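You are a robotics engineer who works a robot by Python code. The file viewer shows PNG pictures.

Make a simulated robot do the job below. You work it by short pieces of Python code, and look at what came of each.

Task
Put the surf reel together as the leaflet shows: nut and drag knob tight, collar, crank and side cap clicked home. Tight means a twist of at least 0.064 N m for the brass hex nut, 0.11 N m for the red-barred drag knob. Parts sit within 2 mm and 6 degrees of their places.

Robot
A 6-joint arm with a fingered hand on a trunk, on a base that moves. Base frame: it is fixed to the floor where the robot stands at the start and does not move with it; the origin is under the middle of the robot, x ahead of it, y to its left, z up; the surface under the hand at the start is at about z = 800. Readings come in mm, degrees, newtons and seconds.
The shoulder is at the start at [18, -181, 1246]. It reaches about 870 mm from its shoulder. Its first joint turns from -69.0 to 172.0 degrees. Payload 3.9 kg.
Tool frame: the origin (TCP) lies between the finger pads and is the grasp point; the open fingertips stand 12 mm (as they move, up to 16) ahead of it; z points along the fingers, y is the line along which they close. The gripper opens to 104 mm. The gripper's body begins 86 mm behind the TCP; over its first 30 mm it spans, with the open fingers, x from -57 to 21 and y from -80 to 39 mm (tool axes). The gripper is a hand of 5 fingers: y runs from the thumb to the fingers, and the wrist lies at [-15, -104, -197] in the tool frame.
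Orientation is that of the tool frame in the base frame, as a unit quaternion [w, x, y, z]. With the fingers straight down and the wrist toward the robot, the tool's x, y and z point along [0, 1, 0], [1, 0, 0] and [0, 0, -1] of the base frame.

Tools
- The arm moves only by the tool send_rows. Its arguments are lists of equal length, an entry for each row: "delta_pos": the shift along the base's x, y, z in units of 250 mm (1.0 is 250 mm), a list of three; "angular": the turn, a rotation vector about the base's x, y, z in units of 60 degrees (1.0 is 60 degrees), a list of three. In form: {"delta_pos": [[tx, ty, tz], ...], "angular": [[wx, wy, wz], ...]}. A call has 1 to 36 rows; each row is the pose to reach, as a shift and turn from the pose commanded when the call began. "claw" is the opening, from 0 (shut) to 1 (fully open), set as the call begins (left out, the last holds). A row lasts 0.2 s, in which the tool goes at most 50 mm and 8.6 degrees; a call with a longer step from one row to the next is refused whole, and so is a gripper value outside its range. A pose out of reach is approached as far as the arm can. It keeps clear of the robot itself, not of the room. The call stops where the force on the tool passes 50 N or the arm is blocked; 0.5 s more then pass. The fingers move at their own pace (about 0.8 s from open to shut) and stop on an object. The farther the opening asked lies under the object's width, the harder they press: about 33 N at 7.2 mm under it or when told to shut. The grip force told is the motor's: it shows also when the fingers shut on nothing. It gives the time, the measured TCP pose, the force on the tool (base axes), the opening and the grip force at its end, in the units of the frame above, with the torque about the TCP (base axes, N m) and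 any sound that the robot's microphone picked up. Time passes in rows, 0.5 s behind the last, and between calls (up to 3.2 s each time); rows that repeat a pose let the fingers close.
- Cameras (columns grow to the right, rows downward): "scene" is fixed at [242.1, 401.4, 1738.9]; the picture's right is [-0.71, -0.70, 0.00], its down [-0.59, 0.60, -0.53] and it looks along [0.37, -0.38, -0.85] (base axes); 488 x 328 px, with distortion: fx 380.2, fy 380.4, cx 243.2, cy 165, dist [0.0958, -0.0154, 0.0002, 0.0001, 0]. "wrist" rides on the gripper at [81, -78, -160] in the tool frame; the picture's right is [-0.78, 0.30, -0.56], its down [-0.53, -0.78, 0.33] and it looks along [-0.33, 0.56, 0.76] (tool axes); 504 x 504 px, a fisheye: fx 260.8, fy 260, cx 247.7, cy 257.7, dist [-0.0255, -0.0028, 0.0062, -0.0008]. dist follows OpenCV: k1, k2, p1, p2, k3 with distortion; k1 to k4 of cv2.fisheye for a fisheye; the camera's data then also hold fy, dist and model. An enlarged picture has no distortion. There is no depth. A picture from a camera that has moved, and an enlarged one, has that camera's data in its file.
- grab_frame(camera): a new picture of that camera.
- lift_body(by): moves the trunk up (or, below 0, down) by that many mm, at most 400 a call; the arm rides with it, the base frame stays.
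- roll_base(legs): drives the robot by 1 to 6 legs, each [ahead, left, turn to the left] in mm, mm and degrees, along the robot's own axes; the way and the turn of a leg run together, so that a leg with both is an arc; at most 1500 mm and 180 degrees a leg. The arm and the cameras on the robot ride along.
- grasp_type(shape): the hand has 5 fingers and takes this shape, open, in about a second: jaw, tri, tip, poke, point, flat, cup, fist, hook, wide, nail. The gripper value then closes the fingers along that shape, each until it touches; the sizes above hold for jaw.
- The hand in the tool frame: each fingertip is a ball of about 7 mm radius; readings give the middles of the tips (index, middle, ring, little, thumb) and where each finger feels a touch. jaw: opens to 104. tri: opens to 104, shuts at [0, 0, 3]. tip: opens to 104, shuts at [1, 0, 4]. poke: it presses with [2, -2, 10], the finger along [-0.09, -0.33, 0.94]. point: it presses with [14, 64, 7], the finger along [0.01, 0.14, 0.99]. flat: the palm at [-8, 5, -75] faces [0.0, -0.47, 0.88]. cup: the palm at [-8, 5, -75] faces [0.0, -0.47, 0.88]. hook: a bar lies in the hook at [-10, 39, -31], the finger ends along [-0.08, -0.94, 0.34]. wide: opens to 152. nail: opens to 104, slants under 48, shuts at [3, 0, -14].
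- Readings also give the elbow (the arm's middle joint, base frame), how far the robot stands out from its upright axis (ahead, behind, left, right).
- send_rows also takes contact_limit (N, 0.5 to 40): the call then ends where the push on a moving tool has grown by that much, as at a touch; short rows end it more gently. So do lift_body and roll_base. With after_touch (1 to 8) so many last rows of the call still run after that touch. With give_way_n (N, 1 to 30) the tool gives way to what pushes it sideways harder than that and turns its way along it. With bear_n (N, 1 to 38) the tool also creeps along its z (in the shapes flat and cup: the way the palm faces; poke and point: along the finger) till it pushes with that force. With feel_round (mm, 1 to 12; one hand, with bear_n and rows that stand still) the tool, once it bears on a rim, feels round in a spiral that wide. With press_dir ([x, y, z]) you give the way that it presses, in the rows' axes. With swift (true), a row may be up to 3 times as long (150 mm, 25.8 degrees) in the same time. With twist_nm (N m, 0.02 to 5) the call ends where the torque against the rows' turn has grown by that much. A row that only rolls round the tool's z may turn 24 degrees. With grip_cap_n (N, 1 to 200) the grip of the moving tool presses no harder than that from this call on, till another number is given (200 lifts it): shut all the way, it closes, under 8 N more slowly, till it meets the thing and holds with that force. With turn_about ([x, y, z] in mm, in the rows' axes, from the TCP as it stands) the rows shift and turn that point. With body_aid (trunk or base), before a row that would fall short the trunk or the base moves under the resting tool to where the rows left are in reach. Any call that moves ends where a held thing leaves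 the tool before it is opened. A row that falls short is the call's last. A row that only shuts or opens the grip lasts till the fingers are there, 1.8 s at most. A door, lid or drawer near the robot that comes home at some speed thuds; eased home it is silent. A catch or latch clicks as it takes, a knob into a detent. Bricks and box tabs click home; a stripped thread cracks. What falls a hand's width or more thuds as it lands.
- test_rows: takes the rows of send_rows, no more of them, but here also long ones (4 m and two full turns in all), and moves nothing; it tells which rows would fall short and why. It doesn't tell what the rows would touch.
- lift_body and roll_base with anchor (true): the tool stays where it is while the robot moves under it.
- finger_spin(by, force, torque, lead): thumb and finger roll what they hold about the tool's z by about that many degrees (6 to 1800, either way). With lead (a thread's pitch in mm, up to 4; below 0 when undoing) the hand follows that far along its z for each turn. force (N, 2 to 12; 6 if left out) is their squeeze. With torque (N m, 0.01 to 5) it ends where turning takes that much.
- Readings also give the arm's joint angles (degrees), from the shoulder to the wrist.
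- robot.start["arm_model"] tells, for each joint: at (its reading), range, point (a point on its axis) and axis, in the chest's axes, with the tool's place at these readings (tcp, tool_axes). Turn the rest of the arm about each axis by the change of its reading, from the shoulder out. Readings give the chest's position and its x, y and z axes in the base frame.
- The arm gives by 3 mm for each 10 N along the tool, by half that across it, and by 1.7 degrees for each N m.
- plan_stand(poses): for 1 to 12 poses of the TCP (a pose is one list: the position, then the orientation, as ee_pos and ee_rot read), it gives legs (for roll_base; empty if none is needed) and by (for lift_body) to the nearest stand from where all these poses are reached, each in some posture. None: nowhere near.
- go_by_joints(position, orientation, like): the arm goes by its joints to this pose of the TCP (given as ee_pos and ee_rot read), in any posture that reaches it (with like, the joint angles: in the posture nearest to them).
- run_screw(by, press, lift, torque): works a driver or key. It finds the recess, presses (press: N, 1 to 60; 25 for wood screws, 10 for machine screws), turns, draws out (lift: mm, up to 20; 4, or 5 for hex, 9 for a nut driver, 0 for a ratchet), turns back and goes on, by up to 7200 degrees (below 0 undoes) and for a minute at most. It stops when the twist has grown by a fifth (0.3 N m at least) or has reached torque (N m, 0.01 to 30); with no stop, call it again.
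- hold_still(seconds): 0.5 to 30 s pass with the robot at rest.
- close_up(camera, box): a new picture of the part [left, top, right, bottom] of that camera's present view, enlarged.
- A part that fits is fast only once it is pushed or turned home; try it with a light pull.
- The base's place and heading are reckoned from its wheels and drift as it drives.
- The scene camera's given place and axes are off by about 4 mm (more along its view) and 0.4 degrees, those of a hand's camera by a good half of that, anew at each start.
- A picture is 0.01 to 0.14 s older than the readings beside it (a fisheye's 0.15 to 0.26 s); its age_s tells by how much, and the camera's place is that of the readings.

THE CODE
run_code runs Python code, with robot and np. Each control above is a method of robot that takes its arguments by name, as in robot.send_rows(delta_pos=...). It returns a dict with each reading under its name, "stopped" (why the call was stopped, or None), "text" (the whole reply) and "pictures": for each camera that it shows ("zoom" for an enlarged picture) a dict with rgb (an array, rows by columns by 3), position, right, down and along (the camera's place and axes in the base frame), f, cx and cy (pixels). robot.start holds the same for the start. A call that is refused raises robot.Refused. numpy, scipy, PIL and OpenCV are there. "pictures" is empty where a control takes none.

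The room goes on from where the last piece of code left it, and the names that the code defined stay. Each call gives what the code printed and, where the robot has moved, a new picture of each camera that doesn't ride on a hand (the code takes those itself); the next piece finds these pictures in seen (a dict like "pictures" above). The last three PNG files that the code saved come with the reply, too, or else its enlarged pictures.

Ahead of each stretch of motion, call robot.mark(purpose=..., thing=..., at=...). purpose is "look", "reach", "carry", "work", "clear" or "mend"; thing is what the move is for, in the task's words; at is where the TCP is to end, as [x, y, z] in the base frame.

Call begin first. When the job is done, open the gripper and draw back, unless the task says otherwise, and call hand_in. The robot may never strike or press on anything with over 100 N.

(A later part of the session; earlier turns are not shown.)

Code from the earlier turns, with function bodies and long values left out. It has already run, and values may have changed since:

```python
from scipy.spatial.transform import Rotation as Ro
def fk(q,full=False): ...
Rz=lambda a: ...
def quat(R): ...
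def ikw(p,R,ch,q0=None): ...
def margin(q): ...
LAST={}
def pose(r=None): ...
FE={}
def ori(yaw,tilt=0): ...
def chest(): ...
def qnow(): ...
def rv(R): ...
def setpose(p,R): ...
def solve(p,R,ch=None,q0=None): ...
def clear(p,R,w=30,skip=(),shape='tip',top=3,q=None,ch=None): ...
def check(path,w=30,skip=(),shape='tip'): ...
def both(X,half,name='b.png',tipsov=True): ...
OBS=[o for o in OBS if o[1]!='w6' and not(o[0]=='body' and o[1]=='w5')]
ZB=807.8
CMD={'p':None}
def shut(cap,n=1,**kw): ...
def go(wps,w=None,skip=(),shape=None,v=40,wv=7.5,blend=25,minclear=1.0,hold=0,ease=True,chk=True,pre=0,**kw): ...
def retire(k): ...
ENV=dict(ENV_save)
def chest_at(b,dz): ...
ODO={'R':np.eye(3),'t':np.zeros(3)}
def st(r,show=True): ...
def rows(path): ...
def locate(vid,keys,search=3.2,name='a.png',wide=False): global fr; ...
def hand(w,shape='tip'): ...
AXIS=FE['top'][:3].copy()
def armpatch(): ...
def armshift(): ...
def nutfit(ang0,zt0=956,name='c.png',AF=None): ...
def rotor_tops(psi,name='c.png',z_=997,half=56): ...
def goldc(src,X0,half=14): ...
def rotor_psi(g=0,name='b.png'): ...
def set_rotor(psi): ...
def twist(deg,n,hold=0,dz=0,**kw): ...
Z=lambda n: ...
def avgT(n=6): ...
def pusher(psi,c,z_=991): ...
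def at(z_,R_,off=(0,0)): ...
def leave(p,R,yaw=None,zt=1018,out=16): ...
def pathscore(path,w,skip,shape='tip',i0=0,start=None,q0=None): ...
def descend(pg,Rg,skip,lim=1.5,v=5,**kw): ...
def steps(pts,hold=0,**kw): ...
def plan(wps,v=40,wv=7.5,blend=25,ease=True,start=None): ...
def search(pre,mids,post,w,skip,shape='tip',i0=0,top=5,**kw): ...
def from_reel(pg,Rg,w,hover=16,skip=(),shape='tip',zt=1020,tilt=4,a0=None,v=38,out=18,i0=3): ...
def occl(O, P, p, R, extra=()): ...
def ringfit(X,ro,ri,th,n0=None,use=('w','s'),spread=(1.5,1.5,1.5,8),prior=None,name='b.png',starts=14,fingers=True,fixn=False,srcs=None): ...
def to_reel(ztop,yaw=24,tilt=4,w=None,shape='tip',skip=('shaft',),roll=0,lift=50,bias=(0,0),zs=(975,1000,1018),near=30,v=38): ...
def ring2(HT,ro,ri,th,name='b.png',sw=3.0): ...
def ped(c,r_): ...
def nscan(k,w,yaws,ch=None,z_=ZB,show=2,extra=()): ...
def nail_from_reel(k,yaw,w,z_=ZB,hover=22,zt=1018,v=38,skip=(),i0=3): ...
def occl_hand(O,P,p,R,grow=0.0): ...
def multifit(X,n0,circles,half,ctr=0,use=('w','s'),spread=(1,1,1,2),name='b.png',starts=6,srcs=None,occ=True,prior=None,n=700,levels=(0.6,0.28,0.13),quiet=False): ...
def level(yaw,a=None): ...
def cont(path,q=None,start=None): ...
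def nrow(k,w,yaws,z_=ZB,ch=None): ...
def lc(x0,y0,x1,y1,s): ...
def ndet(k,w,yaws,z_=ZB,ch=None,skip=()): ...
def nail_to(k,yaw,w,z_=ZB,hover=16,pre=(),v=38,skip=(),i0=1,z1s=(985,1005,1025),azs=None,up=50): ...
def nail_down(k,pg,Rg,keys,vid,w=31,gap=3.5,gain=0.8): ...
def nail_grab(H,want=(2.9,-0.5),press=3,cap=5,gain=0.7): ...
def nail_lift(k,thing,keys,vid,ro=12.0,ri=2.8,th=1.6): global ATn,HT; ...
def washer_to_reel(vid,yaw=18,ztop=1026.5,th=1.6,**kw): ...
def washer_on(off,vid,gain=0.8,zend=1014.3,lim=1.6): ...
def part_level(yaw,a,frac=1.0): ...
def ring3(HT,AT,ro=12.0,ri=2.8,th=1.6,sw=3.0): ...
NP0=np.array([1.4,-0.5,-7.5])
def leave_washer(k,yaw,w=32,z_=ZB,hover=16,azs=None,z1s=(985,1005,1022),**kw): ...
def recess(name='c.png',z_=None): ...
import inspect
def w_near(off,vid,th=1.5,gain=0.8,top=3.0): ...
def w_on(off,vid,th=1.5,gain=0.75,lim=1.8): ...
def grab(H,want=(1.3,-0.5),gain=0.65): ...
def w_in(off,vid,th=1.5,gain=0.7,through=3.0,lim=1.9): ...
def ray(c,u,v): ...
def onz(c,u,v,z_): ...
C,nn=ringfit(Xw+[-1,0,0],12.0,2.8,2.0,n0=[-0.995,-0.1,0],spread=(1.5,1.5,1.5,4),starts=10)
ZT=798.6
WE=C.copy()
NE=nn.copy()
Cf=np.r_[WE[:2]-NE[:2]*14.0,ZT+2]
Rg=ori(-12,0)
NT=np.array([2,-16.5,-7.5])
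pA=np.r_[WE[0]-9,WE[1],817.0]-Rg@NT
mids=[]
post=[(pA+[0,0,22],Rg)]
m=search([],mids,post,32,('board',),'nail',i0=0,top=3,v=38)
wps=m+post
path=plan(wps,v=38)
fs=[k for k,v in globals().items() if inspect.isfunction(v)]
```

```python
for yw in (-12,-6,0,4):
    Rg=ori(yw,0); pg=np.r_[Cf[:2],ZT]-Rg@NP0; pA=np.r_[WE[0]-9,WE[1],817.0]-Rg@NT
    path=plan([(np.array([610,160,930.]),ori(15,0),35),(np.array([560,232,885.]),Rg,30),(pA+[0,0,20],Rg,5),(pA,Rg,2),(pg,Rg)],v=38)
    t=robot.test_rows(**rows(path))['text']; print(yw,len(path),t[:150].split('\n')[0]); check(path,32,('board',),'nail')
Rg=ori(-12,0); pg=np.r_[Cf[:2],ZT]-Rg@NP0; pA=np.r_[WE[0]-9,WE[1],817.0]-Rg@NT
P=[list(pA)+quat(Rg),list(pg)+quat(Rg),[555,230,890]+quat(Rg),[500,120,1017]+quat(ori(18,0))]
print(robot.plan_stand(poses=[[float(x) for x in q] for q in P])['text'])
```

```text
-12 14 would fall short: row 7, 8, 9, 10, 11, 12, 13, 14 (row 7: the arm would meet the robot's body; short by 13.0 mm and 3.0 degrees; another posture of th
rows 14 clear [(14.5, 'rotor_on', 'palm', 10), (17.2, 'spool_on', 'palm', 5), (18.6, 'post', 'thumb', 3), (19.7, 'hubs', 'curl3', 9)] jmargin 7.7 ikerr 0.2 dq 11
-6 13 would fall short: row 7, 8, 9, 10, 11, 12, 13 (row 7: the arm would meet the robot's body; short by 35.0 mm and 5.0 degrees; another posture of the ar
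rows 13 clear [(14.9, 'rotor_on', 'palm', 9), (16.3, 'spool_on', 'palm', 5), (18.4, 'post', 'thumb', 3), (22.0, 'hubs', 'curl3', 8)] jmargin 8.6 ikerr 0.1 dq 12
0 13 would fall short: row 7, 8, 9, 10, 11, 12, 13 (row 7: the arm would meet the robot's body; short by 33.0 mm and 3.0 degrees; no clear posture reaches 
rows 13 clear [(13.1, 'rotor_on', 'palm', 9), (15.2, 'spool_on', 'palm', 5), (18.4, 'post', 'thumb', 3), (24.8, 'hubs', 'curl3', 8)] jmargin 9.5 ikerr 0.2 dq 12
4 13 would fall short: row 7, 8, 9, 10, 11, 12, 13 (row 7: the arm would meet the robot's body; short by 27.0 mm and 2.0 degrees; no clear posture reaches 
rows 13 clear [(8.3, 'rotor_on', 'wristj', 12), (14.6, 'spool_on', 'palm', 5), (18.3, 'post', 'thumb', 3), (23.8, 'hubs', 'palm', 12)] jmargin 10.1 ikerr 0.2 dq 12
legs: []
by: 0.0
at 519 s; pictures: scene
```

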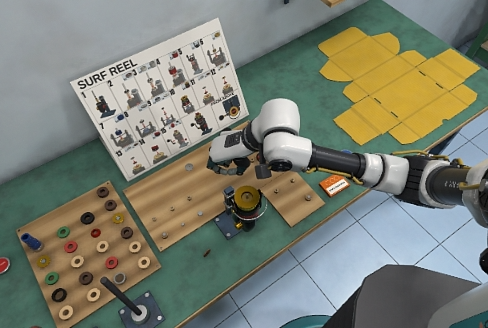

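```python
import re
def first_bad(path):
    t=robot.test_rows(**rows(path))['text']
    if 'every row is in reach' in t: return None,''
    return int(re.search(r'row (\d+)',t).group(1))-1,re.search(r'\(row \d+: ([^;)]*)',t).group(1)
def qpath(path,ch=None,q=None):
    q=qnow() if q is None else q; ch=ch or chest(); out=[]
    for p_,R_ in path: q,e=ikw(p_,R_,ch,q); out.append(q)
    return out
p,R=pose(); BND=[]
for tgt,yw in (((520,260,900),-10),((520,260,830),-10),((520,300,830),10),((540,300,830),-40),((560,330,830),-10),((600,350,830),-20),((460,200,850),-10),((450,120,900),-10),((450,150,1000),-10),((500,280,1000),0),((600,380,950),-10),((450,60,850),-30)):
    Rg=ori(yw,0); tg=np.array(tgt,float)
    path=[(p+(tg-p)*t,Ro.from_rotvec(rv(Rg@R.T)*t).as_matrix()@R) for t in np.linspace(1/36,1,36)]
    i,why=first_bad(path); qs=qpath(path)
    if i is None: print(tgt,yw,'ok',qs[-1].round(0)); continue
    q=qs[i]; pc,Rc,P,A=fk(q,True); e=P[3]-130*A[3]
    print(tgt,yw,i,why[:28],q.round(1),'elbow(chest)',e.round(0),P[2].round(0)); BND.append((q,e))
print(robot.start['arm_model'])
```

```text
(520, 260, 900) -10 18 the arm would meet the robot [  3.7  -4.5 111.  -14.2 -78.6  14. ] elbow(chest) [  72. -149. -367.] [  89. -152. -326.]
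(520, 260, 830) -10 17 the arm would meet the robot [  1.6  -2.6 106.9 -12.1 -72.4  14.8] elbow(chest) [  56. -162. -367.] [  77. -163. -328.]
(520, 300, 830) 10 17 the arm would meet the robot [  3.   -2.6 106.6  -5.8 -72.5   4.8] elbow(chest) [  64. -162. -366.] [  85. -164. -327.]
(540, 300, 830) -40 15 the arm would meet the robot [  5.3  -6.2 102.5 -21.9 -73.8  24.8] elbow(chest) [  77. -139. -362.] [  99. -143. -323.]
(560, 330, 830) -10 20 the arm would meet the robot [  8.4 -10.1  95.1 -22.2 -68.2  19.5] elbow(chest) [  90. -115. -353.] [ 115. -121. -316.]
(600, 350, 830) -20 20 the arm would meet the robot [ 13.2 -10.3  87.8 -26.7 -67.6  27.5] elbow(chest) [ 115. -114. -344.] [ 142. -119. -309.]
(460, 200, 850) -10 17 the arm would meet the robot [ -5.   -0.2 115.9  -9.8 -75.   15. ] elbow(chest) [  19. -178. -370.] [  40. -178. -331.]
(450, 120, 900) -10 24 the arm would meet the robot [-11.5  -0.1 123.4 -15.  -77.8  23.2] elbow(chest) [ -17. -178. -369.] [   2. -178. -329.]
(450, 150, 1000) -10 21 the arm would meet the robot [ -2.7  -1.  129.6 -13.1 -91.5  15.9] elbow(chest) [  44. -172. -374.] [  53. -173. -330.]
(500, 280, 1000) 0 20 the arm would meet the robot [  7.7 -10.6 117.7 -17.4 -88.1   6.3] elbow(chest) [ 102. -110. -360.] [ 112. -118. -317.]
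(600, 380, 950) -10 18 the arm would meet the robot [ 16.2 -10.1  99.1 -20.  -79.1  14. ] elbow(chest) [ 141. -114. -344.] [ 158. -120. -303.]
(450, 60, 850) -30 28 the arm would meet the robot [-16.8   0.5 116.2 -26.5 -73.6  47.8] elbow(chest) [ -56. -182. -359.] [ -29. -181. -324.]
{'at': [46.28, 24.66, 0.0, 95.16, 24.93, -102.11, 2.12], 'range': [[-66.0, 170.0], [-23.0, 147.0], [0.0, 0.0], [2.0, 144.0], [-164.0, 164.0], [-115.0, 115.0], [-172.0, 172.0]], 'point': [[38.0, -107.8, 1.4], [37.9, -177.5, 1.6], [103.2, -219.1, -60.6], [276.2, -316.2, -183.9], [358.6, -324.8, -125.2], [489.7, -378.3, 36.7], [524.3, -378.5, -6.1]], 'axis': [[-0.0001, -1.0, 0.003], [-0.69, -0.0021, -0.7238], [0.0, 0.0, 0.0], [-0.3021, -0.9079, 0.2906], [0.628, 0.0398, 0.7772], [0.0284, -0.9992, 0.0282], [0.6286, -0.0041, -0.7777]], 'slides': [False, False, False, False, False, False, False], 'tcp': [600.8, -364.3, -156.9], 'tool_axes': [[0.0004, 1.0, -0.005], [0.9994, -0.0002, 0.034], [0.034, -0.005, -0.9994]]}
at 519 s; pictures: scene
```

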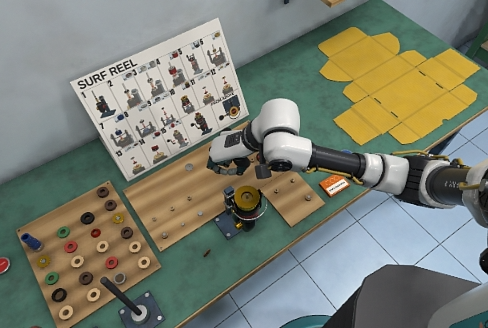

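```python
def bodym(q):
    lim=np.interp(q[0],[-30,-5,2,5,9,20,40],[2,0.3,-2,-5.3,-9.5,-9.5,-9.5]); return q[1]-lim
print([k for k in LAST.keys()])
print({k:LAST[k] for k in LAST if 'stand' in k or 'robot' in k})
print({k:robot.start[k] for k in robot.start if 'stand' in k or 'robot' in k})
def ev(pp,Rg,ch,w,skip,shape='nail',q0=None):
    q,e=solve(pp,Rg,ch,q0=np.array([20,10,80,0,-60,0.]) if q0 is None else q0)
    if e>=1: return -99,-99,-99,q
    return round(margin(q).min()),round(bodym(q)),round(clear(pp,Rg,w,skip,shape,1,q,ch)[0][0]),q
def besty(X,ch,yaws,skip,w=32):
    o=[]
    for yw in yaws:
        Rg=ori(yw,0); m,b,c,q=ev(np.array(X)-Rg@NP0,Rg,ch,w,skip); o.append((min(m,b*2,c*0.6),yw,m,b,c,int(q[2])))
    return max(o)[1:]
for b in [(48.6,177.8,28.7),(48.6,177.8,38),(48.6,177.8,45),(48.6,177.8,52),(30,177.8,45),(48.6,210,38),(20,210,38),(48.6,230,28.7),(30,150,52)]:
    ch=chest_at(b,0)
    print(b,'wash',besty(np.r_[Cf[:2],ZT],ch,range(-30,11,10),('board',)),'reel',besty(np.r_[AXIS[:2],1024],ch,range(0,61,10),('shaft','spool_on')),'st1',besty(np.r_[FE['steel1'][:2],ZB],ch,range(0,61,10),('board','steel1')),'knob',besty([623.5,-75,822],ch,range(-20,100,20),('board','knob')))
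print(chest()[0],chest_at((48.6,177.8,28.7),0)[0])
```

```text
['stopped', 'text', 'time', 'ee_pos', 'ee_rot', 'force', 'torque', 'gripper_width', 'grasp_force', 'shape', 'fingertips', 'joint angles', 'elbow', "joints allow a turn about the tool's z of", 'trunk travel left (down, up)', 'robot x, y, heading', 'stands out', 'chest position', 'chest axes', 'stops so far', 'stopped in row 9', 'pictures']
{'robot x, y, heading': [48.5, 178.0, 28.7], 'stands out': [488.0, 299.0, 284.0, 440.0]}
{'robot x, y, heading': [-7.5, 0.4, 0.3], 'stands out': [654.0, 284.0, 284.0, 433.0]}
(48.6, 177.8, 28.7) wash (-30, 8, -5, 24, 68) reel (60, 9, 46, 29, 134) st1 (30, 31, 29, 16, 33) knob (-20, 53, 30, 12, 84)
(48.6, 177.8, 38) wash (10, 21, -1, -2, 88) reel (0, 5, 15, 37, 139) st1 (30, 49, 39, 16, 50) knob (-20, 43, 41, 12, 89)
(48.6, 177.8, 45) wash (0, 26, 2, 16, 90) reel (60, -99, -99, -99, 144) st1 (20, 58, 45, 17, 60) knob (-20, 28, 50, 12, 92)
(48.6, 177.8, 52) wash (-10, 30, 6, 25, 92) reel (60, -99, -99, -99, 144) st1 (30, 63, 46, 16, 64) knob (-20, 10, 60, 12, 92)
(30, 177.8, 45) wash (0, 28, 5, 16, 88) reel (60, -99, -99, -99, 139) st1 (30, 49, 46, 16, 50) knob (-20, 32, 50, 12, 88)
(48.6, 210, 38) wash (0, 23, 0, 16, 90) reel (0, 1, 36, 37, 143) st1 (30, 49, 42, 16, 51) knob (-20, 39, 46, 12, 88)
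(20, 210, 38) wash (0, 26, 4, 16, 85) reel (0, 5, 43, 37, 139) st1 (30, 28, 41, 16, 29) knob (-20, 46, 45, 12, 82)
(48.6, 230, 28.7) wash (10, 20, -3, -2, 88) reel (0, 6, 16, 37, 137) st1 (30, 31, 34, 13, 33) knob (-20, 55, 37, 12, 83)
(30, 150, 52) wash (-10, 29, 6, 25, 87) reel (60, -99, -99, -99, 144) st1 (20, 57, 46, 17, 59) knob (-20, 20, 55, 12, 92)
[  22.9  158.2 1346.6] [  24.03  160.36 1347.2 ]
at 519 s; pictures: none, as the robot has not moved
```

```python
import itertools,time
t0=time.time(); res=[]
for bx,by,hd in itertools.product((48.6,25,0,-25),(150,178,200,220),(33,38,43,48)):
    b=(bx,by,hd); ch=chest_at(b,0)
    a=besty(np.r_[Cf[:2],ZT],ch,(-20,-10,-5),('board',))
    if a[2]<3: continue
    r_=besty(np.r_[AXIS[:2],1030],ch,(0,10,18,26),('shaft','spool_on'))
    if r_[1]<4: continue
    s=besty(np.r_[FE['steel1'][:2],ZB],ch,(20,30),('board','steel1'))
    print(b,'wash',a,'reel',r_,'st1',s)
print(time.time()-t0)
```

```text
(25, 150, 43) wash (-20, 20, 3, 25, 76) reel (0, 6, 22, 43, 137) st1 (30, 43, 41, 16, 44)
(0, 150, 38) wash (-5, 20, 7, 22, 73) reel (0, 13, 16, 43, 129) st1 (30, -99, -99, -99, 4)
(0, 150, 43) wash (-10, 24, 8, 25, 75) reel (0, 9, 28, 43, 134) st1 (20, 26, 38, 9, 28)
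(0, 178, 33) wash (-5, 19, 5, 22, 73) reel (0, 15, 15, 43, 128) st1 (30, -99, -99, -99, 2)
(0, 178, 38) wash (-10, 22, 7, 25, 75) reel (0, 11, 26, 43, 133) st1 (30, -99, -99, -99, 2)
(0, 178, 43) wash (-20, 25, 8, 25, 76) reel (0, 6, 50, 43, 138) st1 (20, 29, 41, 7, 30)
(0, 200, 33) wash (-5, 21, 6, 22, 76) reel (0, 13, 22, 43, 131) st1 (30, -99, -99, -99, 4)
(0, 200, 38) wash (-20, 23, 7, 25, 75) reel (0, 8, 39, 43, 135) st1 (30, -99, -99, -99, 29)
(0, 220, 33) wash (-5, 23, 6, 22, 78) reel (0, 11, 31, 43, 133) st1 (30, -99, -99, -99, 6)
(-25, 150, 33) wash (-5, 18, 4, 22, 63) reel (18, 19, 24, 42, 125) st1 (30, -99, -99, -99, 2)
(-25, 150, 38) wash (-10, 21, 8, 25, 66) reel (10, 16, 27, 43, 128) st1 (30, -99, -99, -99, 2)
(-25, 150, 43) wash (-10, 26, 12, 25, 71) reel (0, 13, 32, 43, 130) st1 (30, -99, -99, -99, 28)
(-25, 178, 33) wash (-5, 20, 7, 22, 68) reel (10, 17, 25, 43, 126) st1 (30, -99, -99, -99, 2)
(-25, 178, 38) wash (-10, 24, 11, 25, 70) reel (0, 15, 30, 43, 129) st1 (30, -99, -99, -99, 3)
(-25, 178, 43) wash (-10, 29, 13, 25, 75) reel (0, 10, 53, 43, 134) st1 (30, -99, -99, -99, 31)
(-25, 200, 33) wash (-10, 22, 8, 25, 69) reel (0, 17, 25, 43, 127) st1 (30, -99, -99, -99, 2)
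(-25, 200, 38) wash (-10, 26, 12, 25, 73) reel (0, 12, 41, 43, 131) st1 (30, -99, -99, -99, 7)
(-25, 220, 33) wash (-10, 24, 10, 25, 72) reel (0, 15, 33, 43, 128) st1 (30, -99, -99, -99, 35)
(-25, 220, 38) wash (-10, 28, 12, 25, 76) reel (0, 10, 63, 43, 133) st1 (30, -99, -99, -99, 29)
8.136439800262451
at 519 s; pictures: none, as the robot has not moved
```

```python
import contextlib,copy
@contextlib.contextmanager
def emulate(b=None,p=None,R=None,q=None,dz=0):
    sv={k:copy.deepcopy(LAST[k]) for k in ('chest position','chest axes','ee_pos','ee_rot','joint angles')}
    try:
        if b is not None:
            c,A=chest_at(b,dz); LAST['chest position']=list(c); LAST['chest axes']=A.T.tolist()
        if p is not None: setpose(p,R)
        q_,e=solve(*pose(),q0=q); LAST['joint angles']=list(q_[:2])+[0]+list(q_[2:]); yield
    finally: LAST.update(sv)
b0=np.array([48.5,178,28.7]); b1=np.array([12,152,43.]); p,R=pose(); q=qnow()
for t in np.linspace(0,1,6):
    ch=chest_at(b0+(b1-b0)*t,0); q,e=ikw(p,R,ch,q); print(round(t,1),q.round(0),round(e,1),round(bodym(q)),clear(p,R,32,(),'nail',2,q,ch))
with emulate(b1,q=q):
    Rg=ori(-10,0); pA=np.r_[WE[0]-9,WE[1],817.0]-Rg@NT; pg=np.r_[Cf[:2],ZT]-Rg@NP0
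    path=plan([(np.array([610,160,930.]),ori(15,0),35),(np.array([560,232,885.]),Rg,30),(pA+[0,0,20],Rg,5),(pA,Rg,2),(pg,Rg)],v=38)
    check(path,32,('board',),'nail'); print([round(bodym(q_)) for q_ in qpath(path)])
    qe=qpath(path)[-1]
with emulate(b1,pg+[0,0,20],Rg,q=qe):
    for yw in (0,5,10):
        Rr=ori(yw,0); ph=at(1025,Rr)
        path=plan([(pg+[8,0,80],Rg,25),(np.array([560,215,1000.]),ori(-5,0),35),(np.r_[ph[:2]+[18,32],ph[2]+4],Rr,14),(ph,Rr)],v=38)
        check(path,17,(),'nail'); qs=qpath(path); print([round(bodym(q_)) for q_ in qs],qs[-1].round(0))
```

```text
0.0 [ -1.  34. 117.  31. -74.   8.] 0.0 34 [(35.5, 'spool_on', 'thumb'), (43.8, 'rotor_on', 'thumb')]
0.2 [ -5.  39. 117.  33. -70.  13.] 0.0 39 [(35.5, 'spool_on', 'thumb'), (43.8, 'rotor_on', 'thumb')]
0.4 [ -9.  45. 118.  34. -65.  19.] 0.0 45 [(35.5, 'spool_on', 'thumb'), (43.8, 'rotor_on', 'thumb')]
0.6 [-14.  53. 118.  35. -60.  27.] 0.1 52 [(35.5, 'spool_on', 'thumb'), (43.8, 'rotor_on', 'thumb')]
0.8 [-21.  62. 118.  34. -52.  37.] 0.0 60 [(35.5, 'spool_on', 'thumb'), (43.8, 'rotor_on', 'thumb')]
1.0 [-36.  79. 116.  27. -37.  60.] 1.9 77 [(35.5, 'spool_on', 'thumb'), (43.8, 'rotor_on', 'thumb')]
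rows 14 clear [(14.8, 'rotor_on', 'palm', 10), (16.9, 'spool_on', 'palm', 5), (18.6, 'post', 'thumb', 3), (20.3, 'hubs', 'curl3', 9)] jmargin 22.4 ikerr 0.2 dq 18
[64, 50, 38, 29, 22, 16, 12, 7, 4, 3, 3, 3, 4, 5]
rows 11 clear [(8.6, 'shaft', 'thumb', 9), (12.5, 'spool_on', 'fing0', 10), (15.8, 'board', 'fing0', 0), (20.3, 'rotor_on', 'palm', 2)] jmargin 8.1 ikerr 0.2 dq 9
[5, 6, 8, 10, 13, 15, 17, 17, 20, 24, 26] [ -10.   27.  136.   -3. -101.   53.]
rows 11 clear [(8.3, 'shaft', 'thumb', 9), (12.5, 'spool_on', 'fing0', 10), (15.8, 'board', 'fing0', 0), (20.3, 'rotor_on', 'palm', 2)] jmargin 6.8 ikerr 0.2 dq 9
[5, 6, 8, 10, 13, 15, 17, 19, 24, 29, 32] [-13.  33. 137.   3. -97.  54.]
rows 11 clear [(7.9, 'shaft', 'thumb', 9), (12.5, 'spool_on', 'fing0', 10), (15.8, 'board', 'fing0', 0), (20.3, 'rotor_on', 'palm', 2)] jmargin 5.7 ikerr 0.1 dq 11
[5, 6, 8, 10, 13, 15, 18, 22, 29, 35, 39] [-17.  40. 138.   8. -92.  57.]
at 519 s; pictures: none, as the robot has not moved
```

```python
b1=np.array([6,152,43.5]); 
def ride(p,R,ba,bb):
    Q=Rz(bb[2]-ba[2]); return np.r_[bb[:2],0]+Q@(p-np.r_[ba[:2],0]),Q@R
pe,Re=np.array([575,262,945.]),ori(-6,0)
ps,Rs=ride(pe,Re,b1,b0); print(ps)
path=plan([(ps,Rs)],v=38); check(path,32,(),'nail'); print(robot.test_rows(**rows(path))['text'][:100]); qs=qpath(path); print([round(bodym(q_)) for q_ in qs])
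for t in np.linspace(0,1,6):
    b=b0+(b1-b0)*t; p_,R_=ride(ps,Rs,b0,b); print(p_.round(0),clear(p_,R_,32,(),'nail',2,qs[-1],chest_at(b,0)))
# leg in robot axes: arc
dth=np.radians(b1[2]-b0[2]); dl=(Rz(-b0[2])@np.r_[b1[:2]-b0[:2],0])[:2]
A=np.array([[np.sin(dth),-(1-np.cos(dth))],[1-np.cos(dth),np.sin(dth)]])/dth; print(dl,np.linalg.solve(A,dl))
ch=chest_at(b1,0); print('st1',besty(np.r_[FE['steel1'][:2],ZB],ch,(15,20,25,30,35),('board','steel1')))
```

```text
[626.72 139.   945.  ]
rows 11 clear [(23.7, 'spool_on', 'thumb', 4), (29.1, 'post', 'thumb', 6), (38.9, 'rotor_on', 'thumb', 4), (45.4, 'stack', 'thumb', 4)] jmargin 23.9 ikerr 0.2 dq 8
every row is in reach
fingertips at the last pose, as now bent (base frame): [[633.0, 141.0, 958.0],
[33, 29, 25, 23, 20, 19, 15, 13, 12, 11, 10]
[627. 139. 945.] [(37.0, 'post', 'thumb'), (51.0, 'spool_on', 'thumb')]
[619. 164. 945.] [(52.7, 'post', 'thumb'), (53.3, 'spool_on', 'thumb')]
[611. 188. 945.] [(57.7, 'spool_on', 'palm'), (59.5, 'rotor_on', 'thumb')]
[600. 213. 945.] [(62.0, 'spool_on', 'curl3'), (65.8, 'rotor_on', 'curl3')]
[588. 238. 945.] [(65.9, 'rotor_on', 'curl3'), (69.2, 'spool_on', 'curl3')]
[575. 262. 945.] [(54.1, 'rod', 'cam'), (73.0, 'rotor_on', 'curl3')]
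[-49.76  -2.4 ] [-49.8    4.04]
st1 (25, 32, 40, 17, 33)
at 519 s; pictures: scene
```

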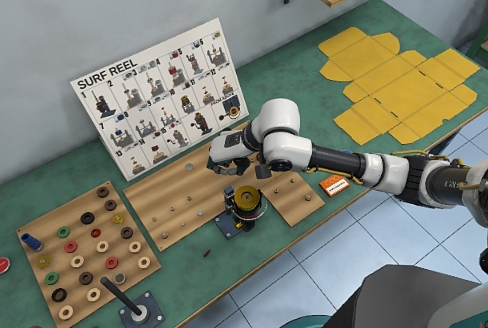

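```python
robot.mark(purpose='mend',thing='brown washer',at=[575,262,945])
r=go([(ps,Rs)],w=32,v=38,shape='nail',grip_cap_n=20); assert not r['stopped']
r=st(robot.roll_base(legs=[[-49.8,4.0,14.8]])); CMD['p']=np.array(r['ee_pos']); print(r['robot x, y, heading'],r['chest position'],chest_at(b1,0)[0])
r=st(robot.hold_still(seconds=0.6))
p,R=locate('w139',['s3','pr','pedb','peds'],search=7,wide=True)
```

```text
rows 11 clear [(23.7, 'spool_on', 'thumb', 4), (29.1, 'post', 'thumb', 6), (38.9, 'rotor_on', 'thumb', 4), (45.4, 'stack', 'thumb', 4)] jmargin 23.9 ikerr 0.2 dq 8
t 521.5 p [627.4 138.8 945.1] z [-0.002, -0.001, -1.0] yaw -20.9 F [0.0, 0.2, 0.6] T [0.02, 0.01, -0.02] w 31.5 gf 0.0  
   > joints allow a turn about the tool's z of: [70.0, -150.0]
   > stops so far: 1
   err [ 0.68 -0.2   0.1 ] [-0.07  0.09 -0.14]
t 522.9 p [576.4 264.4 945.4] z [-0.0, -0.006, -1.0] yaw -5.9 F [1.1, -0.4, -0.3] T [0.0, 0.03, 0.04] w 31.5 gf 0.1  
   > stops so far: 1
[4.5, 153.5, 43.7] [-12.4, 129.8, 1348.1] [ -13.3   128.86 1347.2 ]
t 523.5 p [575.3 263.6 945.4] z [-0.002, -0.004, -1.0] yaw -5.9 F [-0.2, 0.1, -0.2] T [-0.01, -0.01, 0.02] w 31.5 gf 0.1  
   > mean force: [0.0, -0.02, 0.03]
   > stops so far: 1
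s3(0.2,-3.3 r2.43 q1.0) pr(-0.0,-3.0 r8.24 q0.9) pedb(-4.8,-0.8 r4.88 q0.6) peds(0.1,-3.6 r5.63 q0.8)
read [575.3 263.6 945.4] cam [575.6  262.75 945.87] cmd [576.4 264.4 945.4] TRUE [575.33 265.83 946.32] +- [0.41 0.36 0.69] rot mrad [ 0.56 -0.89  1.79] maxres 3.41
at 524 s; pictures: scene, a.png
```

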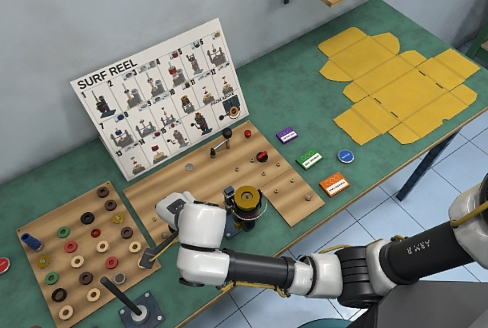

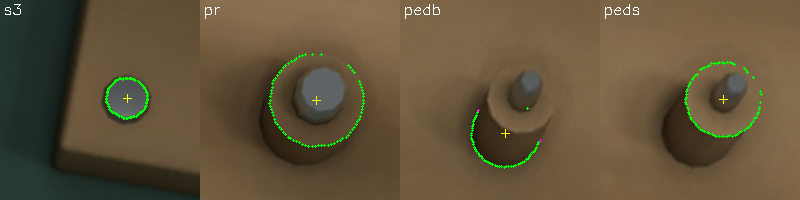

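```python
ODO['t']=np.array([0.,2.2,0.]); LAST['ee_pos']=[575.3,265.8,945.4]; LAST['chest position']=(np.array(LAST['chest position'])+ODO['t']).tolist()
p,R=locate('w140',['s3','pr','pedb','peds'],search=2.5,wide=True)
C,nn=ringfit(WE,12.0,2.8,2.0,n0=NE,spread=(1,1,0.3,2),starts=6,use=('w',),prior=lambda C:(C[2]-WE[2])**2*20); print(C-WE,nn)
```

```text
s3(0.2,-1.1 r2.42 q1.0) pr(-0.0,-0.8 r8.23 q0.8) pedb(0.2,-0.9 r4.92 q0.6) peds(0.1,-1.3 r5.63 q0.9)
read [575.3 265.8 945.4] cam [575.6  264.95 945.87] cmd [576.4 264.4 945.4] TRUE [575.68 265.68 945.54] +- [0.35 0.34 0.55] rot mrad [0.22 0.08 1.64] maxres 0.21
ring [532.94 230.58 810.34] OFF [  33.87  108.92 -209.12] tilt base [-57.1  -3.9] in hand [-38.52 -38.75 135.47] tilt tool [ -9.7 -56.4] score 92.6
[ 2.26  0.73 -0.03] [-1.   -0.07 -0.05]
at 524 s; pictures: a.png, b.png
```

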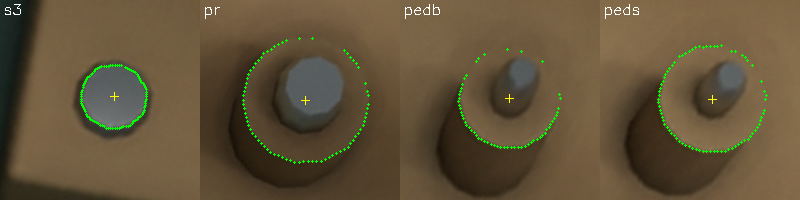

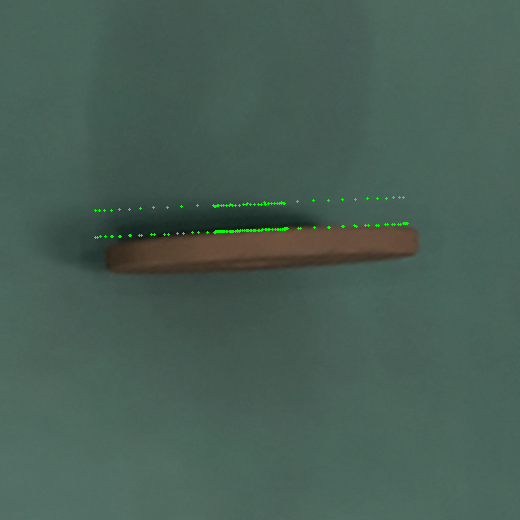

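```python
Rg=ori(-10,0); pA=np.r_[WE[0]-7,WE[1],817.0]-Rg@NT; pg=np.r_[Cf[:2],ZT]-Rg@NP0
wps=[(pA+[14,8,55],Rg,25),(pA+[0,0,12],Rg,6),(pA,Rg)]
path=plan(wps,v=30); check(path,32,('board',),'nail'); print([round(bodym(q_)) for q_ in qpath(path)]); print(robot.test_rows(**rows(path+[(pA+[12,0,0],Rg),(pg,Rg)]))['text'][:200])
robot.mark(purpose='mend',thing='brown washer',at=(pA+[12,0,0]).round().tolist())
r=go(wps,w=32,v=30,shape='nail',skip=('board',),hold=2)
p,R=locate('w141',['s3','pr','pedb','peds'],search=3); print(p-pA); both(WE,35,tipsov=False)
```

```text
rows 8 clear [(15.8, 'rotor_on', 'palm', 6), (22.6, 'hubs', 'curl3', 5), (29.9, 'spool_on', 'palm', 5), (33.3, 'body', 'palm', 7)] jmargin 24.4 ikerr 0.1 dq 4
[11, 11, 11, 9, 7, 6, 5, 5]
every row is in reach
fingertips at the last pose, as now bent (base frame): [[568.0, 225.0, 804.0], [540.0, 220.0, 838.0], [534.0, 204.0, 845.0], [531.0, 193.0, 852.0], [523.0, 233.0, 805.0]]
rows 10 clear [(15.8, 'rotor_on', 'palm', 6), (22.6, 'hubs', 'curl3', 5), (29.9, 'spool_on', 'palm', 5), (33.3, 'body', 'palm', 7)] jmargin 24.4 ikerr 0.1 dq 4
t 525.6 p [538.4 223.3 808.8] z [0.0, 0.003, -1.0] yaw -9.8 F [-0.2, -0.2, 0.7] T [-0.03, -0.01, 0.03] w 31.5 gf 0.0  
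   > mean force: [-0.07, -0.09, -0.54]
   > joints allow a turn about the tool's z of: [120.0, -190.0]
   > stops so far: 1
   err [-1.18 -1.72 -0.7 ] [ 0.16 -0.01  0.18]
s3(1.6,0.1 r2.97 q1.0) pr(1.5,0.1 r8.26 q0.7) pedb(2.0,-0.0 r4.96 q0.6) peds(1.7,-0.5 r5.66 q0.7)
read [538.4 223.3 808.8] cam [538.75 223.7  810.08] cmd [540.31 223.74 809.36] TRUE [538.35 223.32 809.08] +- [0.36 0.18 0.38] rot mrad [-0.46  0.    0.83] maxres 0.14
[-1.24 -1.69 -0.42]
at 526 s; pictures: scene, a.png, b.png
```

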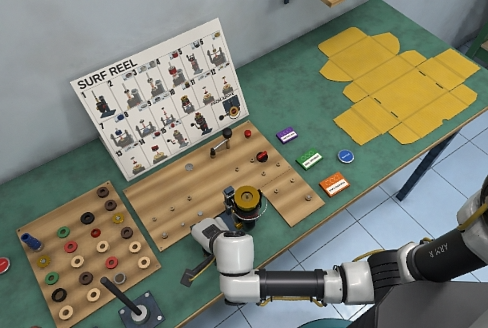

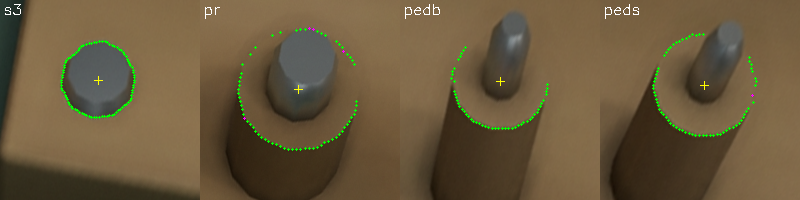

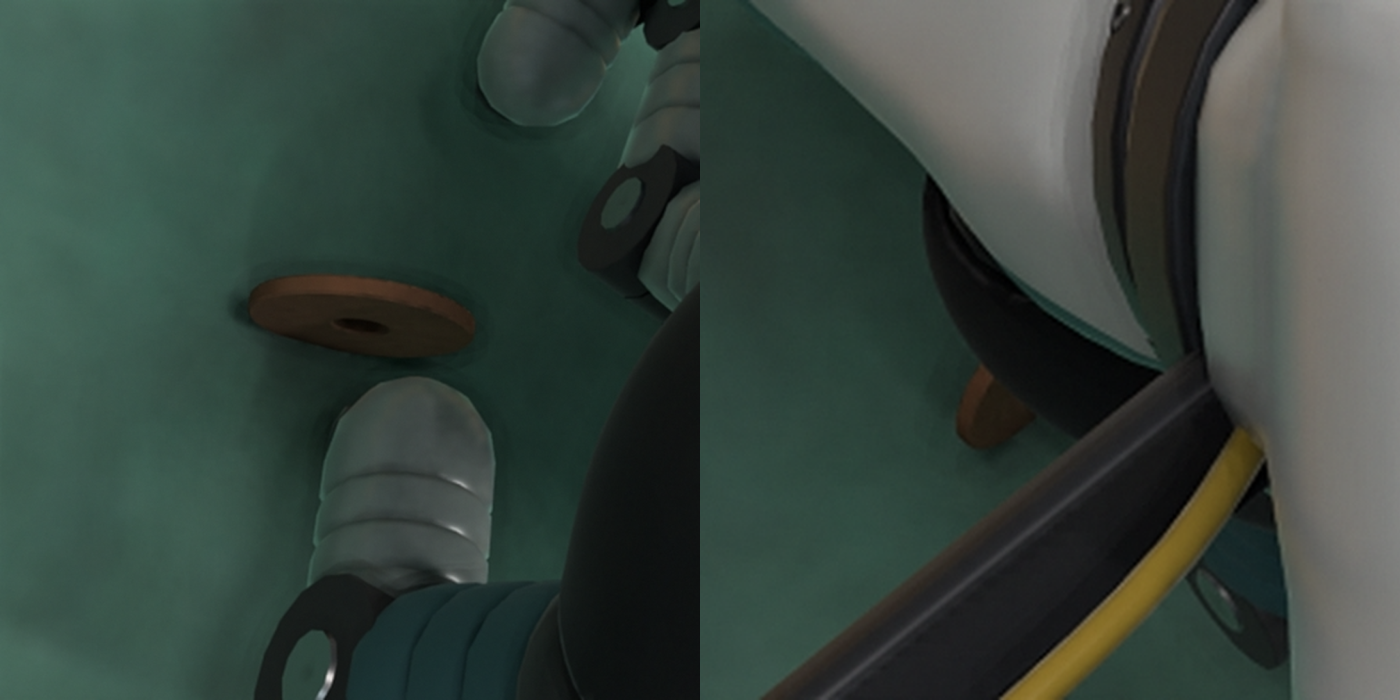

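```python
r=steps([[3,1.0,0],[6,1.7,0],[8.5,1.9,0],[11,2.0,0],[13,2.1,0]],hold=4)
p,R=locate('w142',['s3','pr','pedb','peds'],search=3); both(Cf,40,tipsov=False)
```

```text
t 527.5 p [551.2 226.  809.1] z [0.0, 0.003, -1.0] yaw -9.8 F [-0.5, -1.1, -0.2] T [0.03, 0.03, 0.0] w 31.5 gf 0.1  
   > mean force: [-0.34, -0.05, 0.18]
   > joints allow a turn about the tool's z of: [110.0, -170.0]
   > stops so far: 1
s3(-0.1,0.4 r2.96 q1.0) pr(-0.2,0.4 r8.24 q0.7) pedb(0.4,0.2 r4.97 q0.6) peds(0.4,-0.5 r5.65 q0.7)
read [551.2 226.  809.1] cam [550.87 226.03 811.09] cmd [553.31 225.84 809.36] TRUE [552.   225.46 809.99] +- [0.35 0.17 0.39] rot mrad [0.27 0.33 0.29] maxres 0.19
at 528 s; pictures: scene, a.png, b.png
```

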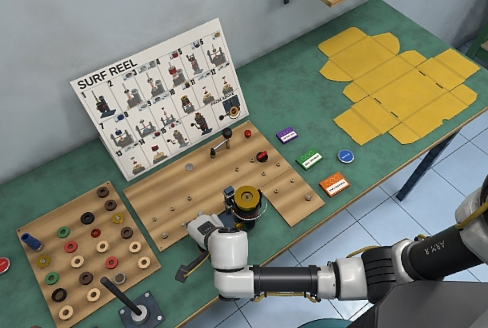

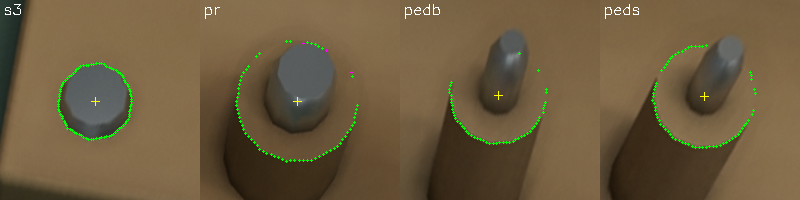

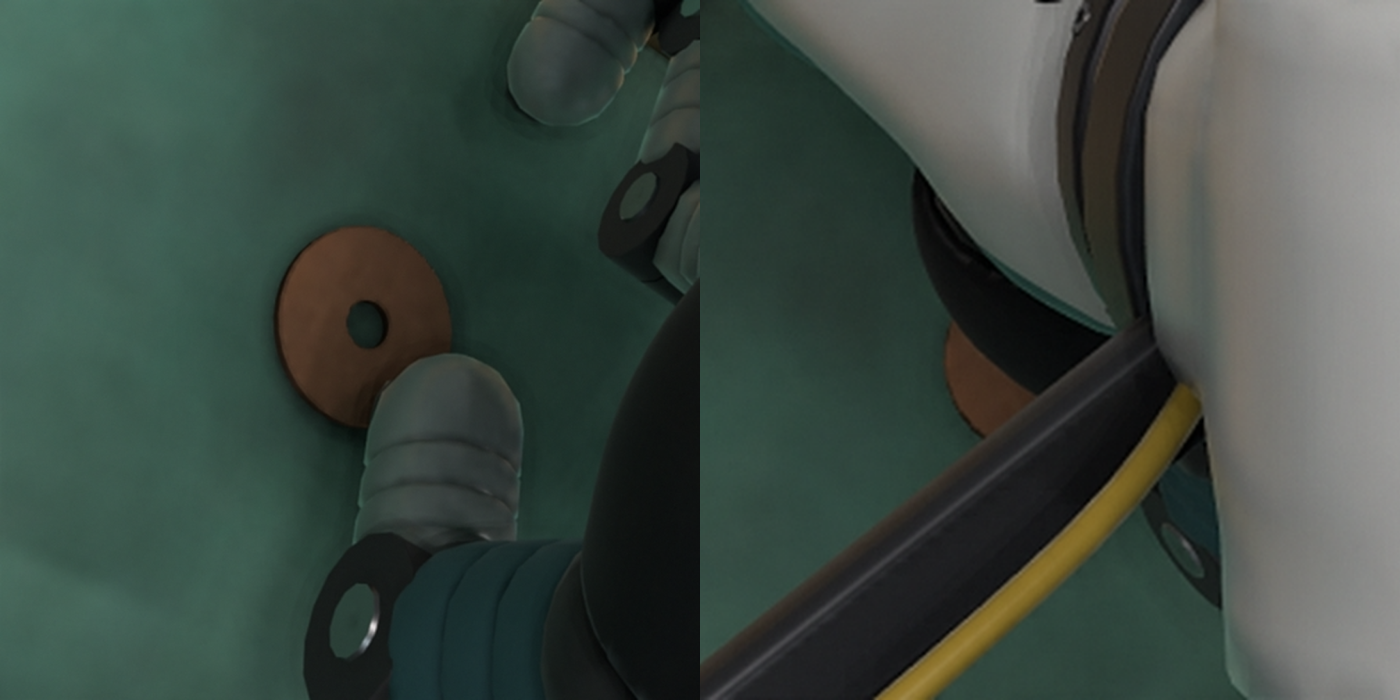

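```python
C,nn=ringfit(Cf+[3.5,-0.5,0.5],12.0,2.8,2.0,spread=(1.5,1.5,1.2,1),fixn=True,starts=10,use=('w',),prior=lambda C:(C[2]-801.2)**2*0.3); print(C)
```

```text
ring [544.29 230.95 801.64] OFF [  45.22  109.29 -217.81] tilt base [-0.1  0.1] in hand [ 4.07 -8.52  8.37] tilt tool [ 0.1 -0.2] score 91.2
[544.29 230.95 801.64]
at 528 s; pictures: b.png
```

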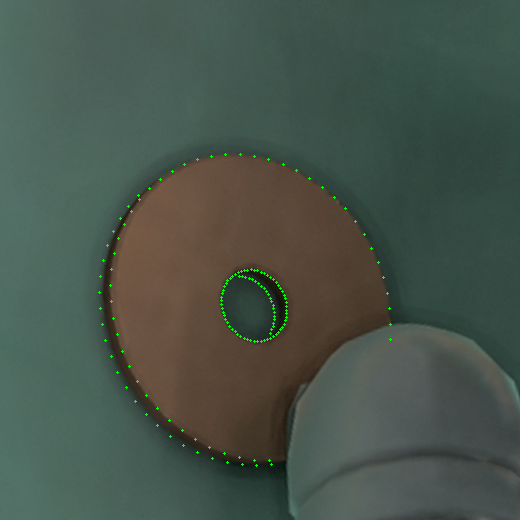

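```python
ZT=799.7; FE['br1']=np.r_[C[:2],ZT+2.0,11.95]
Rg=pose()[1]; Rg=ori(-10,0); pg=np.r_[C[:2],ZT]-Rg@NP0; p,R=pose()
t=pg[:2]+0.08*(p-pg)[:2]
r=go([(np.r_[t,p[2]-8],Rg,5),(np.r_[t,pg[2]+3.0],Rg)],w=32,v=7,ease=False,skip=('board',),hold=3,shape='nail',contact_limit=2.5,minclear=0)
p,R=locate('w143',['br1','s3','pr','pedb','peds'],search=3); H=R.T@(FE['br1'][:3]-p); print(p-pg,H)
```

```text
rows 6 clear [(18.5, 'rotor_on', 'palm', 0), (27.1, 'hubs', 'palm', 2), (36.3, 'spool_on', 'palm', 0), (37.6, 'body', 'palm', 0)] jmargin 24.5 ikerr 0.1 dq 3
t 529.0 p [546.1 228.2 795.3] z [0.0, 0.003, -1.0] yaw -9.8 F [0.1, -0.1, -0.2] T [0.0, 0.03, 0.0] w 31.5 gf 0.0  
   > mean force: [0.26, 0.13, -0.24]
   > joints allow a turn about the tool's z of: [100.0, -160.0]
   > stops so far: 1
   err [ 0.96 -0.96  0.1 ] [ 0.16 -0.01  0.18]
br1(-0.5,1.1 r11.99 q0.9) s3(-0.3,1.0 r2.95 q1.0) pr(-0.4,1.2 r8.20 q0.7) pedb(-0.1,1.0 r4.92 q0.6) peds(-0.1,0.7 r5.63 q0.8)
read [546.1 228.2 795.3] cam [545.87 230.26 793.81] cmd [546.45 229.54 794.57] TRUE [546.36 229.13 793.74] +- [0.18 0.14 0.24] rot mrad [0.17 0.99 0.66] maxres 0.17
[ 1.82 -0.35  1.54] [ 1.45 -2.36 -7.95]
at 529 s; pictures: scene, a.png
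```

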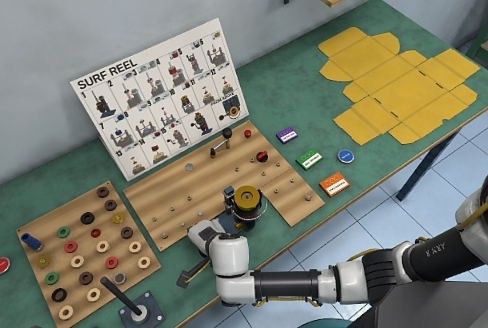

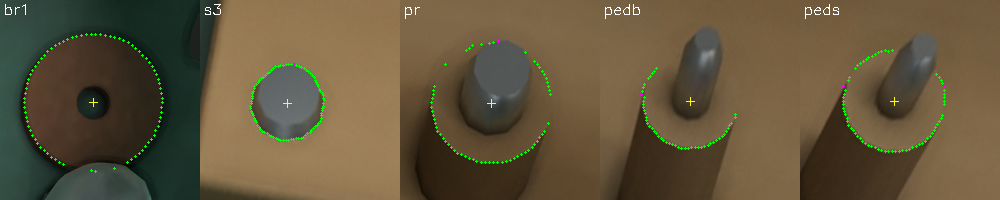

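```python
p,R=pose(); e=np.array([H[0]-1.5,H[1]+0.5,0]); d=R@e*0.7; d[2]=0
r=steps([d*0.6,d,d,d],bear_n=4.5,press_dir=[0,0,-1])
r=shut(5,n=5,bear_n=4.5,press_dir=[0,0,-1]); assert r['gripper_width']>12
r=steps([[0,0,4],[0,0,10]],hold=3); print(r['fingertips'][0],r['fingertips'][4])
retire('br1') if 'br1' in ENV else None
FE.pop('br1'); 
for k_ in [o for o in OBS if o[0]=='br1']: pass
OBS[:]=[o for o in OBS if o[0]!='br1']
p,R=locate('w144',['s3','pr','pedb','peds'])
C,nn=ringfit(p+R@np.array([2.0,-0.5,-8.5]),12.0,2.8,2.0,use=('w',),prior=lambda C:((R.T@(C-p))[2]+8.6)**2*0.5,starts=8); HT=R.T@(C-p); AT=R.T@nn
```

```text
t 530.2 p [546.  229.6 792.8] z [0.003, 0.003, -1.0] yaw -10.0 F [2.3, -0.6, 4.3] T [0.03, -0.07, 0.0] w 32.6 gf 0.1  
   > mean force: [0.82, -0.89, 4.88]
   > touch: [[6.2, 19.2, -6.2], -, -, -, [0.7, -25.1, -7.1]]
   > joints allow a turn about the tool's z of: [100.0, -160.0]
   > stops so far: 1
t 531.8 p [545.2 230.1 793.2] z [0.003, 0.005, -1.0] yaw -9.8 F [0.3, -0.6, 5.3] T [0.04, 0.0, -0.01] w 17.3 gf 5.0  
   > mean force: [0.2, -0.43, 4.65]
   > touch: [[1.4, 11.0, -7.0], -, -, -, [-0.1, -13.4, -6.7]]
   > joints allow a turn about the tool's z of: [100.0, -160.0]
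   > stops so far: 1
tips [2.5, 14.6, -14.0] [3.2, -18.7, -15.3]
t 533.0 p [545.8 230.1 800.9] z [-0.001, 0.002, -1.0] yaw -10.0 F [-0.3, 0.8, -0.3] T [0.01, 0.04, 0.01] w 16.2 gf 4.8  
   > mean force: [0.03, -0.26, 0.13]
   > touch: [[-1.2, 11.4, -7.4], -, -, -, [-0.8, -11.9, -6.8]]
   > joints allow a turn about the tool's z of: [100.0, -170.0]
   > stops so far: 1
[3.0, 15.0, -13.0] [3.2, -16.2, -14.8]
s3(1.0,-0.4 r2.97 q1.0) pr(1.0,-0.4 r8.27 q0.7) pedb(1.5,-0.6 r4.95 q0.6) peds(1.4,-1.2 r5.66 q0.7)
read [545.8 230.1 800.9] cam [545.84 229.27 801.31] cmd [545.2 230.1 803.2] TRUE [545.81 229.46 800.38] +- [0.36 0.18 0.37] rot mrad [0.08 0.4  0.6 ] maxres 0.16
ring [545.43 232.46 808.64] OFF [  46.36  110.81 -210.81] tilt base [ 2.  -0.4] in hand [ 2.91 -0.9  -8.26] tilt tool [0. 2.] score 76.3
at 533 s; pictures: scene, a.png, b.png
```

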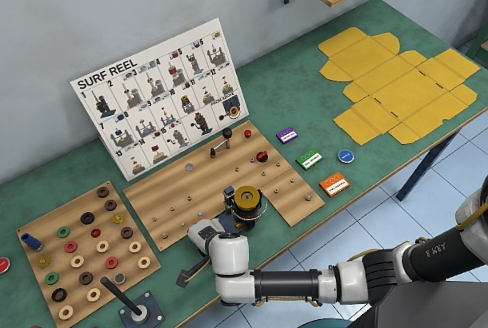

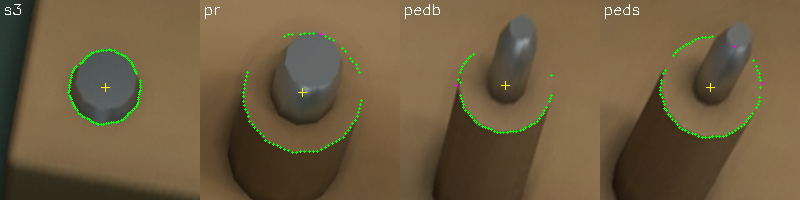

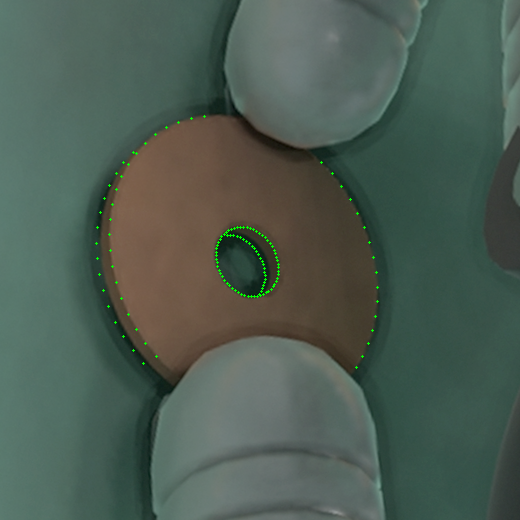

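```python
r=st(robot.hold_still(seconds=2.0)); print(r['fingertips'][0],r['fingertips'][4])
p,R=locate('w145',['s3','pr','pedb','peds'])
C,nn=ringfit(p+R@HT,12.0,2.8,2.0,use=('w',),prior=lambda C:((R.T@(C-p))[2]+8.6)**2*0.5,starts=8); print(R.T@(C-p)-HT)
```

```text
t 535.0 p [545.9 230.1 800.9] z [-0.001, 0.002, -1.0] yaw -10.0 F [-0.4, 1.1, 0.3] T [-0.02, -0.01, 0.01] w 16.1 gf 5.2  
   > mean force: [-0.14, 0.08, -0.17]
   > touch: [[-0.7, 9.6, -7.9], -, -, -, [1.2, -12.5, -7.4]]
   > stops so far: 1
[3.0, 15.0, -13.0] [2.8, -18.8, -14.4]
s3(0.9,-0.5 r2.97 q1.0) pr(0.9,-0.5 r8.27 q0.7) pedb(1.5,-0.7 r4.96 q0.6) peds(1.4,-1.4 r5.65 q0.7)
read [545.9 230.1 800.9] cam [545.88 229.27 801.33] cmd [545.2 230.1 803.2] TRUE [546.04 229.5  800.32] +- [0.36 0.18 0.38] rot mrad [0.08 0.55 0.56] maxres 0.16
ring [545.29 232.7  808.82] OFF [  46.22  111.04 -210.63] tilt base [-1.5  6.9] in hand [ 3.03 -1.3  -8.5 ] tilt tool [ 6.7 -2.7] score 77.8
[ 0.13 -0.39 -0.23]
at 535 s; pictures: scene, a.png, b.png
```

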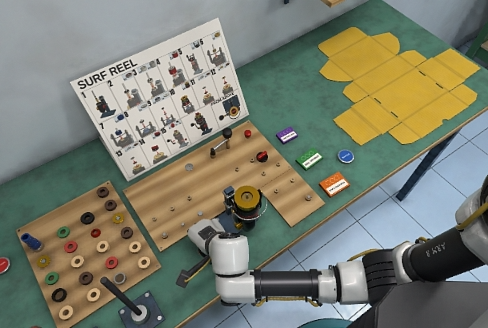

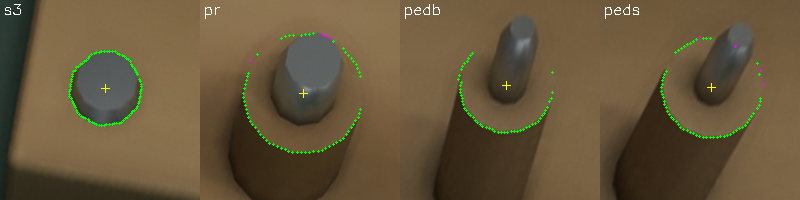

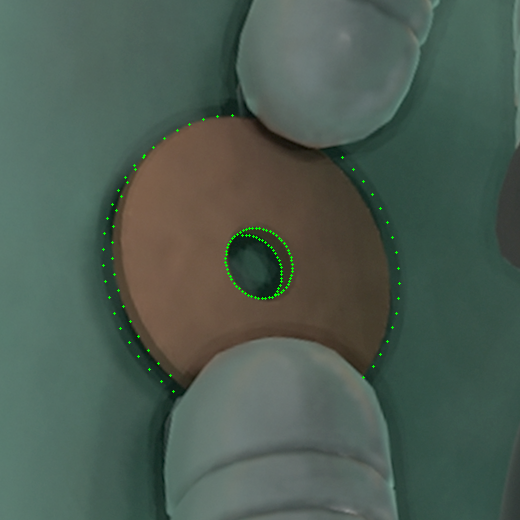

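```python
HT=np.array([2.9,-0.9,-8.3])
def washer_clear(wps,v):
    pts=[p_+R_@HT for p_,R_ in plan(wps,v=v)]; t_=np.radians(np.arange(0,360,20)); rg=np.c_[np.cos(t_),np.sin(t_),0*t_]*12+[0,0,-2]
    return min((round(float(f(b+rg*k_).min()),1),k) for b in pts[1:] for k,f in ENV.items() for k_ in (1,0.5,0) if k!='board')
p,R=pose(); Rr=ori(0,0); ph=at(1025.0,Rr); mids=[]
for a in ((556,228),(548,232)):
  for b in ((545,205),(555,195),(535,210)):
    for z1 in (1000,1015):
      for yw in (-8,-3):
        u=np.array(b)-ph[:2]; u=u/np.linalg.norm(u)
        mids.append([(np.r_[a,890],R,30),(np.r_[b,z1],ori(yw,0),30),(np.r_[ph[:2]+u*38,ph[2]+4],Rr,14)])
m=search([],mids,[(ph,Rr)],17,(),'nail',i0=2,top=3,v=32); wps=m+[(ph,Rr)]
path=plan(wps,v=32); check(path,17,('board',),'nail'); print([round(bodym(q_)) for q_ in qpath(path)],washer_clear(wps,32)); print(robot.test_rows(**rows(path))['text'][:200])
```

```text
194 {'n': 12, 'dq': 7, 'tot': 102, 'err': np.float64(0.2), 'mm': np.float64(8.5), 'cl': (8.2, 'shaft', 'thumb', 10)} [([556, 228, 890], -10), ([545, 205, 1000], -3), ([518.0, 152.0, 1021.0], 0)]
194 {'n': 12, 'dq': 7, 'tot': 102, 'err': np.float64(0.2), 'mm': np.float64(8.5), 'cl': (8.2, 'shaft', 'thumb', 10)} [([548, 232, 890], -10), ([545, 205, 1000], -3), ([518.0, 152.0, 1021.0], 0)]
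195 {'n': 12, 'dq': 8, 'tot': 104, 'err': np.float64(0.1), 'mm': np.float64(8.5), 'cl': (8.6, 'shaft', 'thumb', 10)} [([556, 228, 890], -10), ([535, 210, 1000], -3), ([514.0, 154.0, 1021.0], 0)]
rows 12 clear [(8.2, 'shaft', 'thumb', 10), (12.3, 'spool_on', 'fing0', 11), (20.4, 'rotor_on', 'palm', 2), (29.5, 'hubs', 'curl3', 1)] jmargin 8.5 ikerr 0.2 dq 7
[7, 8, 9, 11, 12, 14, 16, 18, 20, 25, 29, 32] (4.7, 'shaft')
every row is in reach
fingertips at the last pose, as now bent (base frame): [[514.0, 120.0, 1030.0], [496.0, 109.0, 1074.0], [494.0, 92.0, 1081.0], [493.0, 81.0, 1086.0], [481.0, 120.0, 1031.0]]
at 535 s; pictures: scene
```

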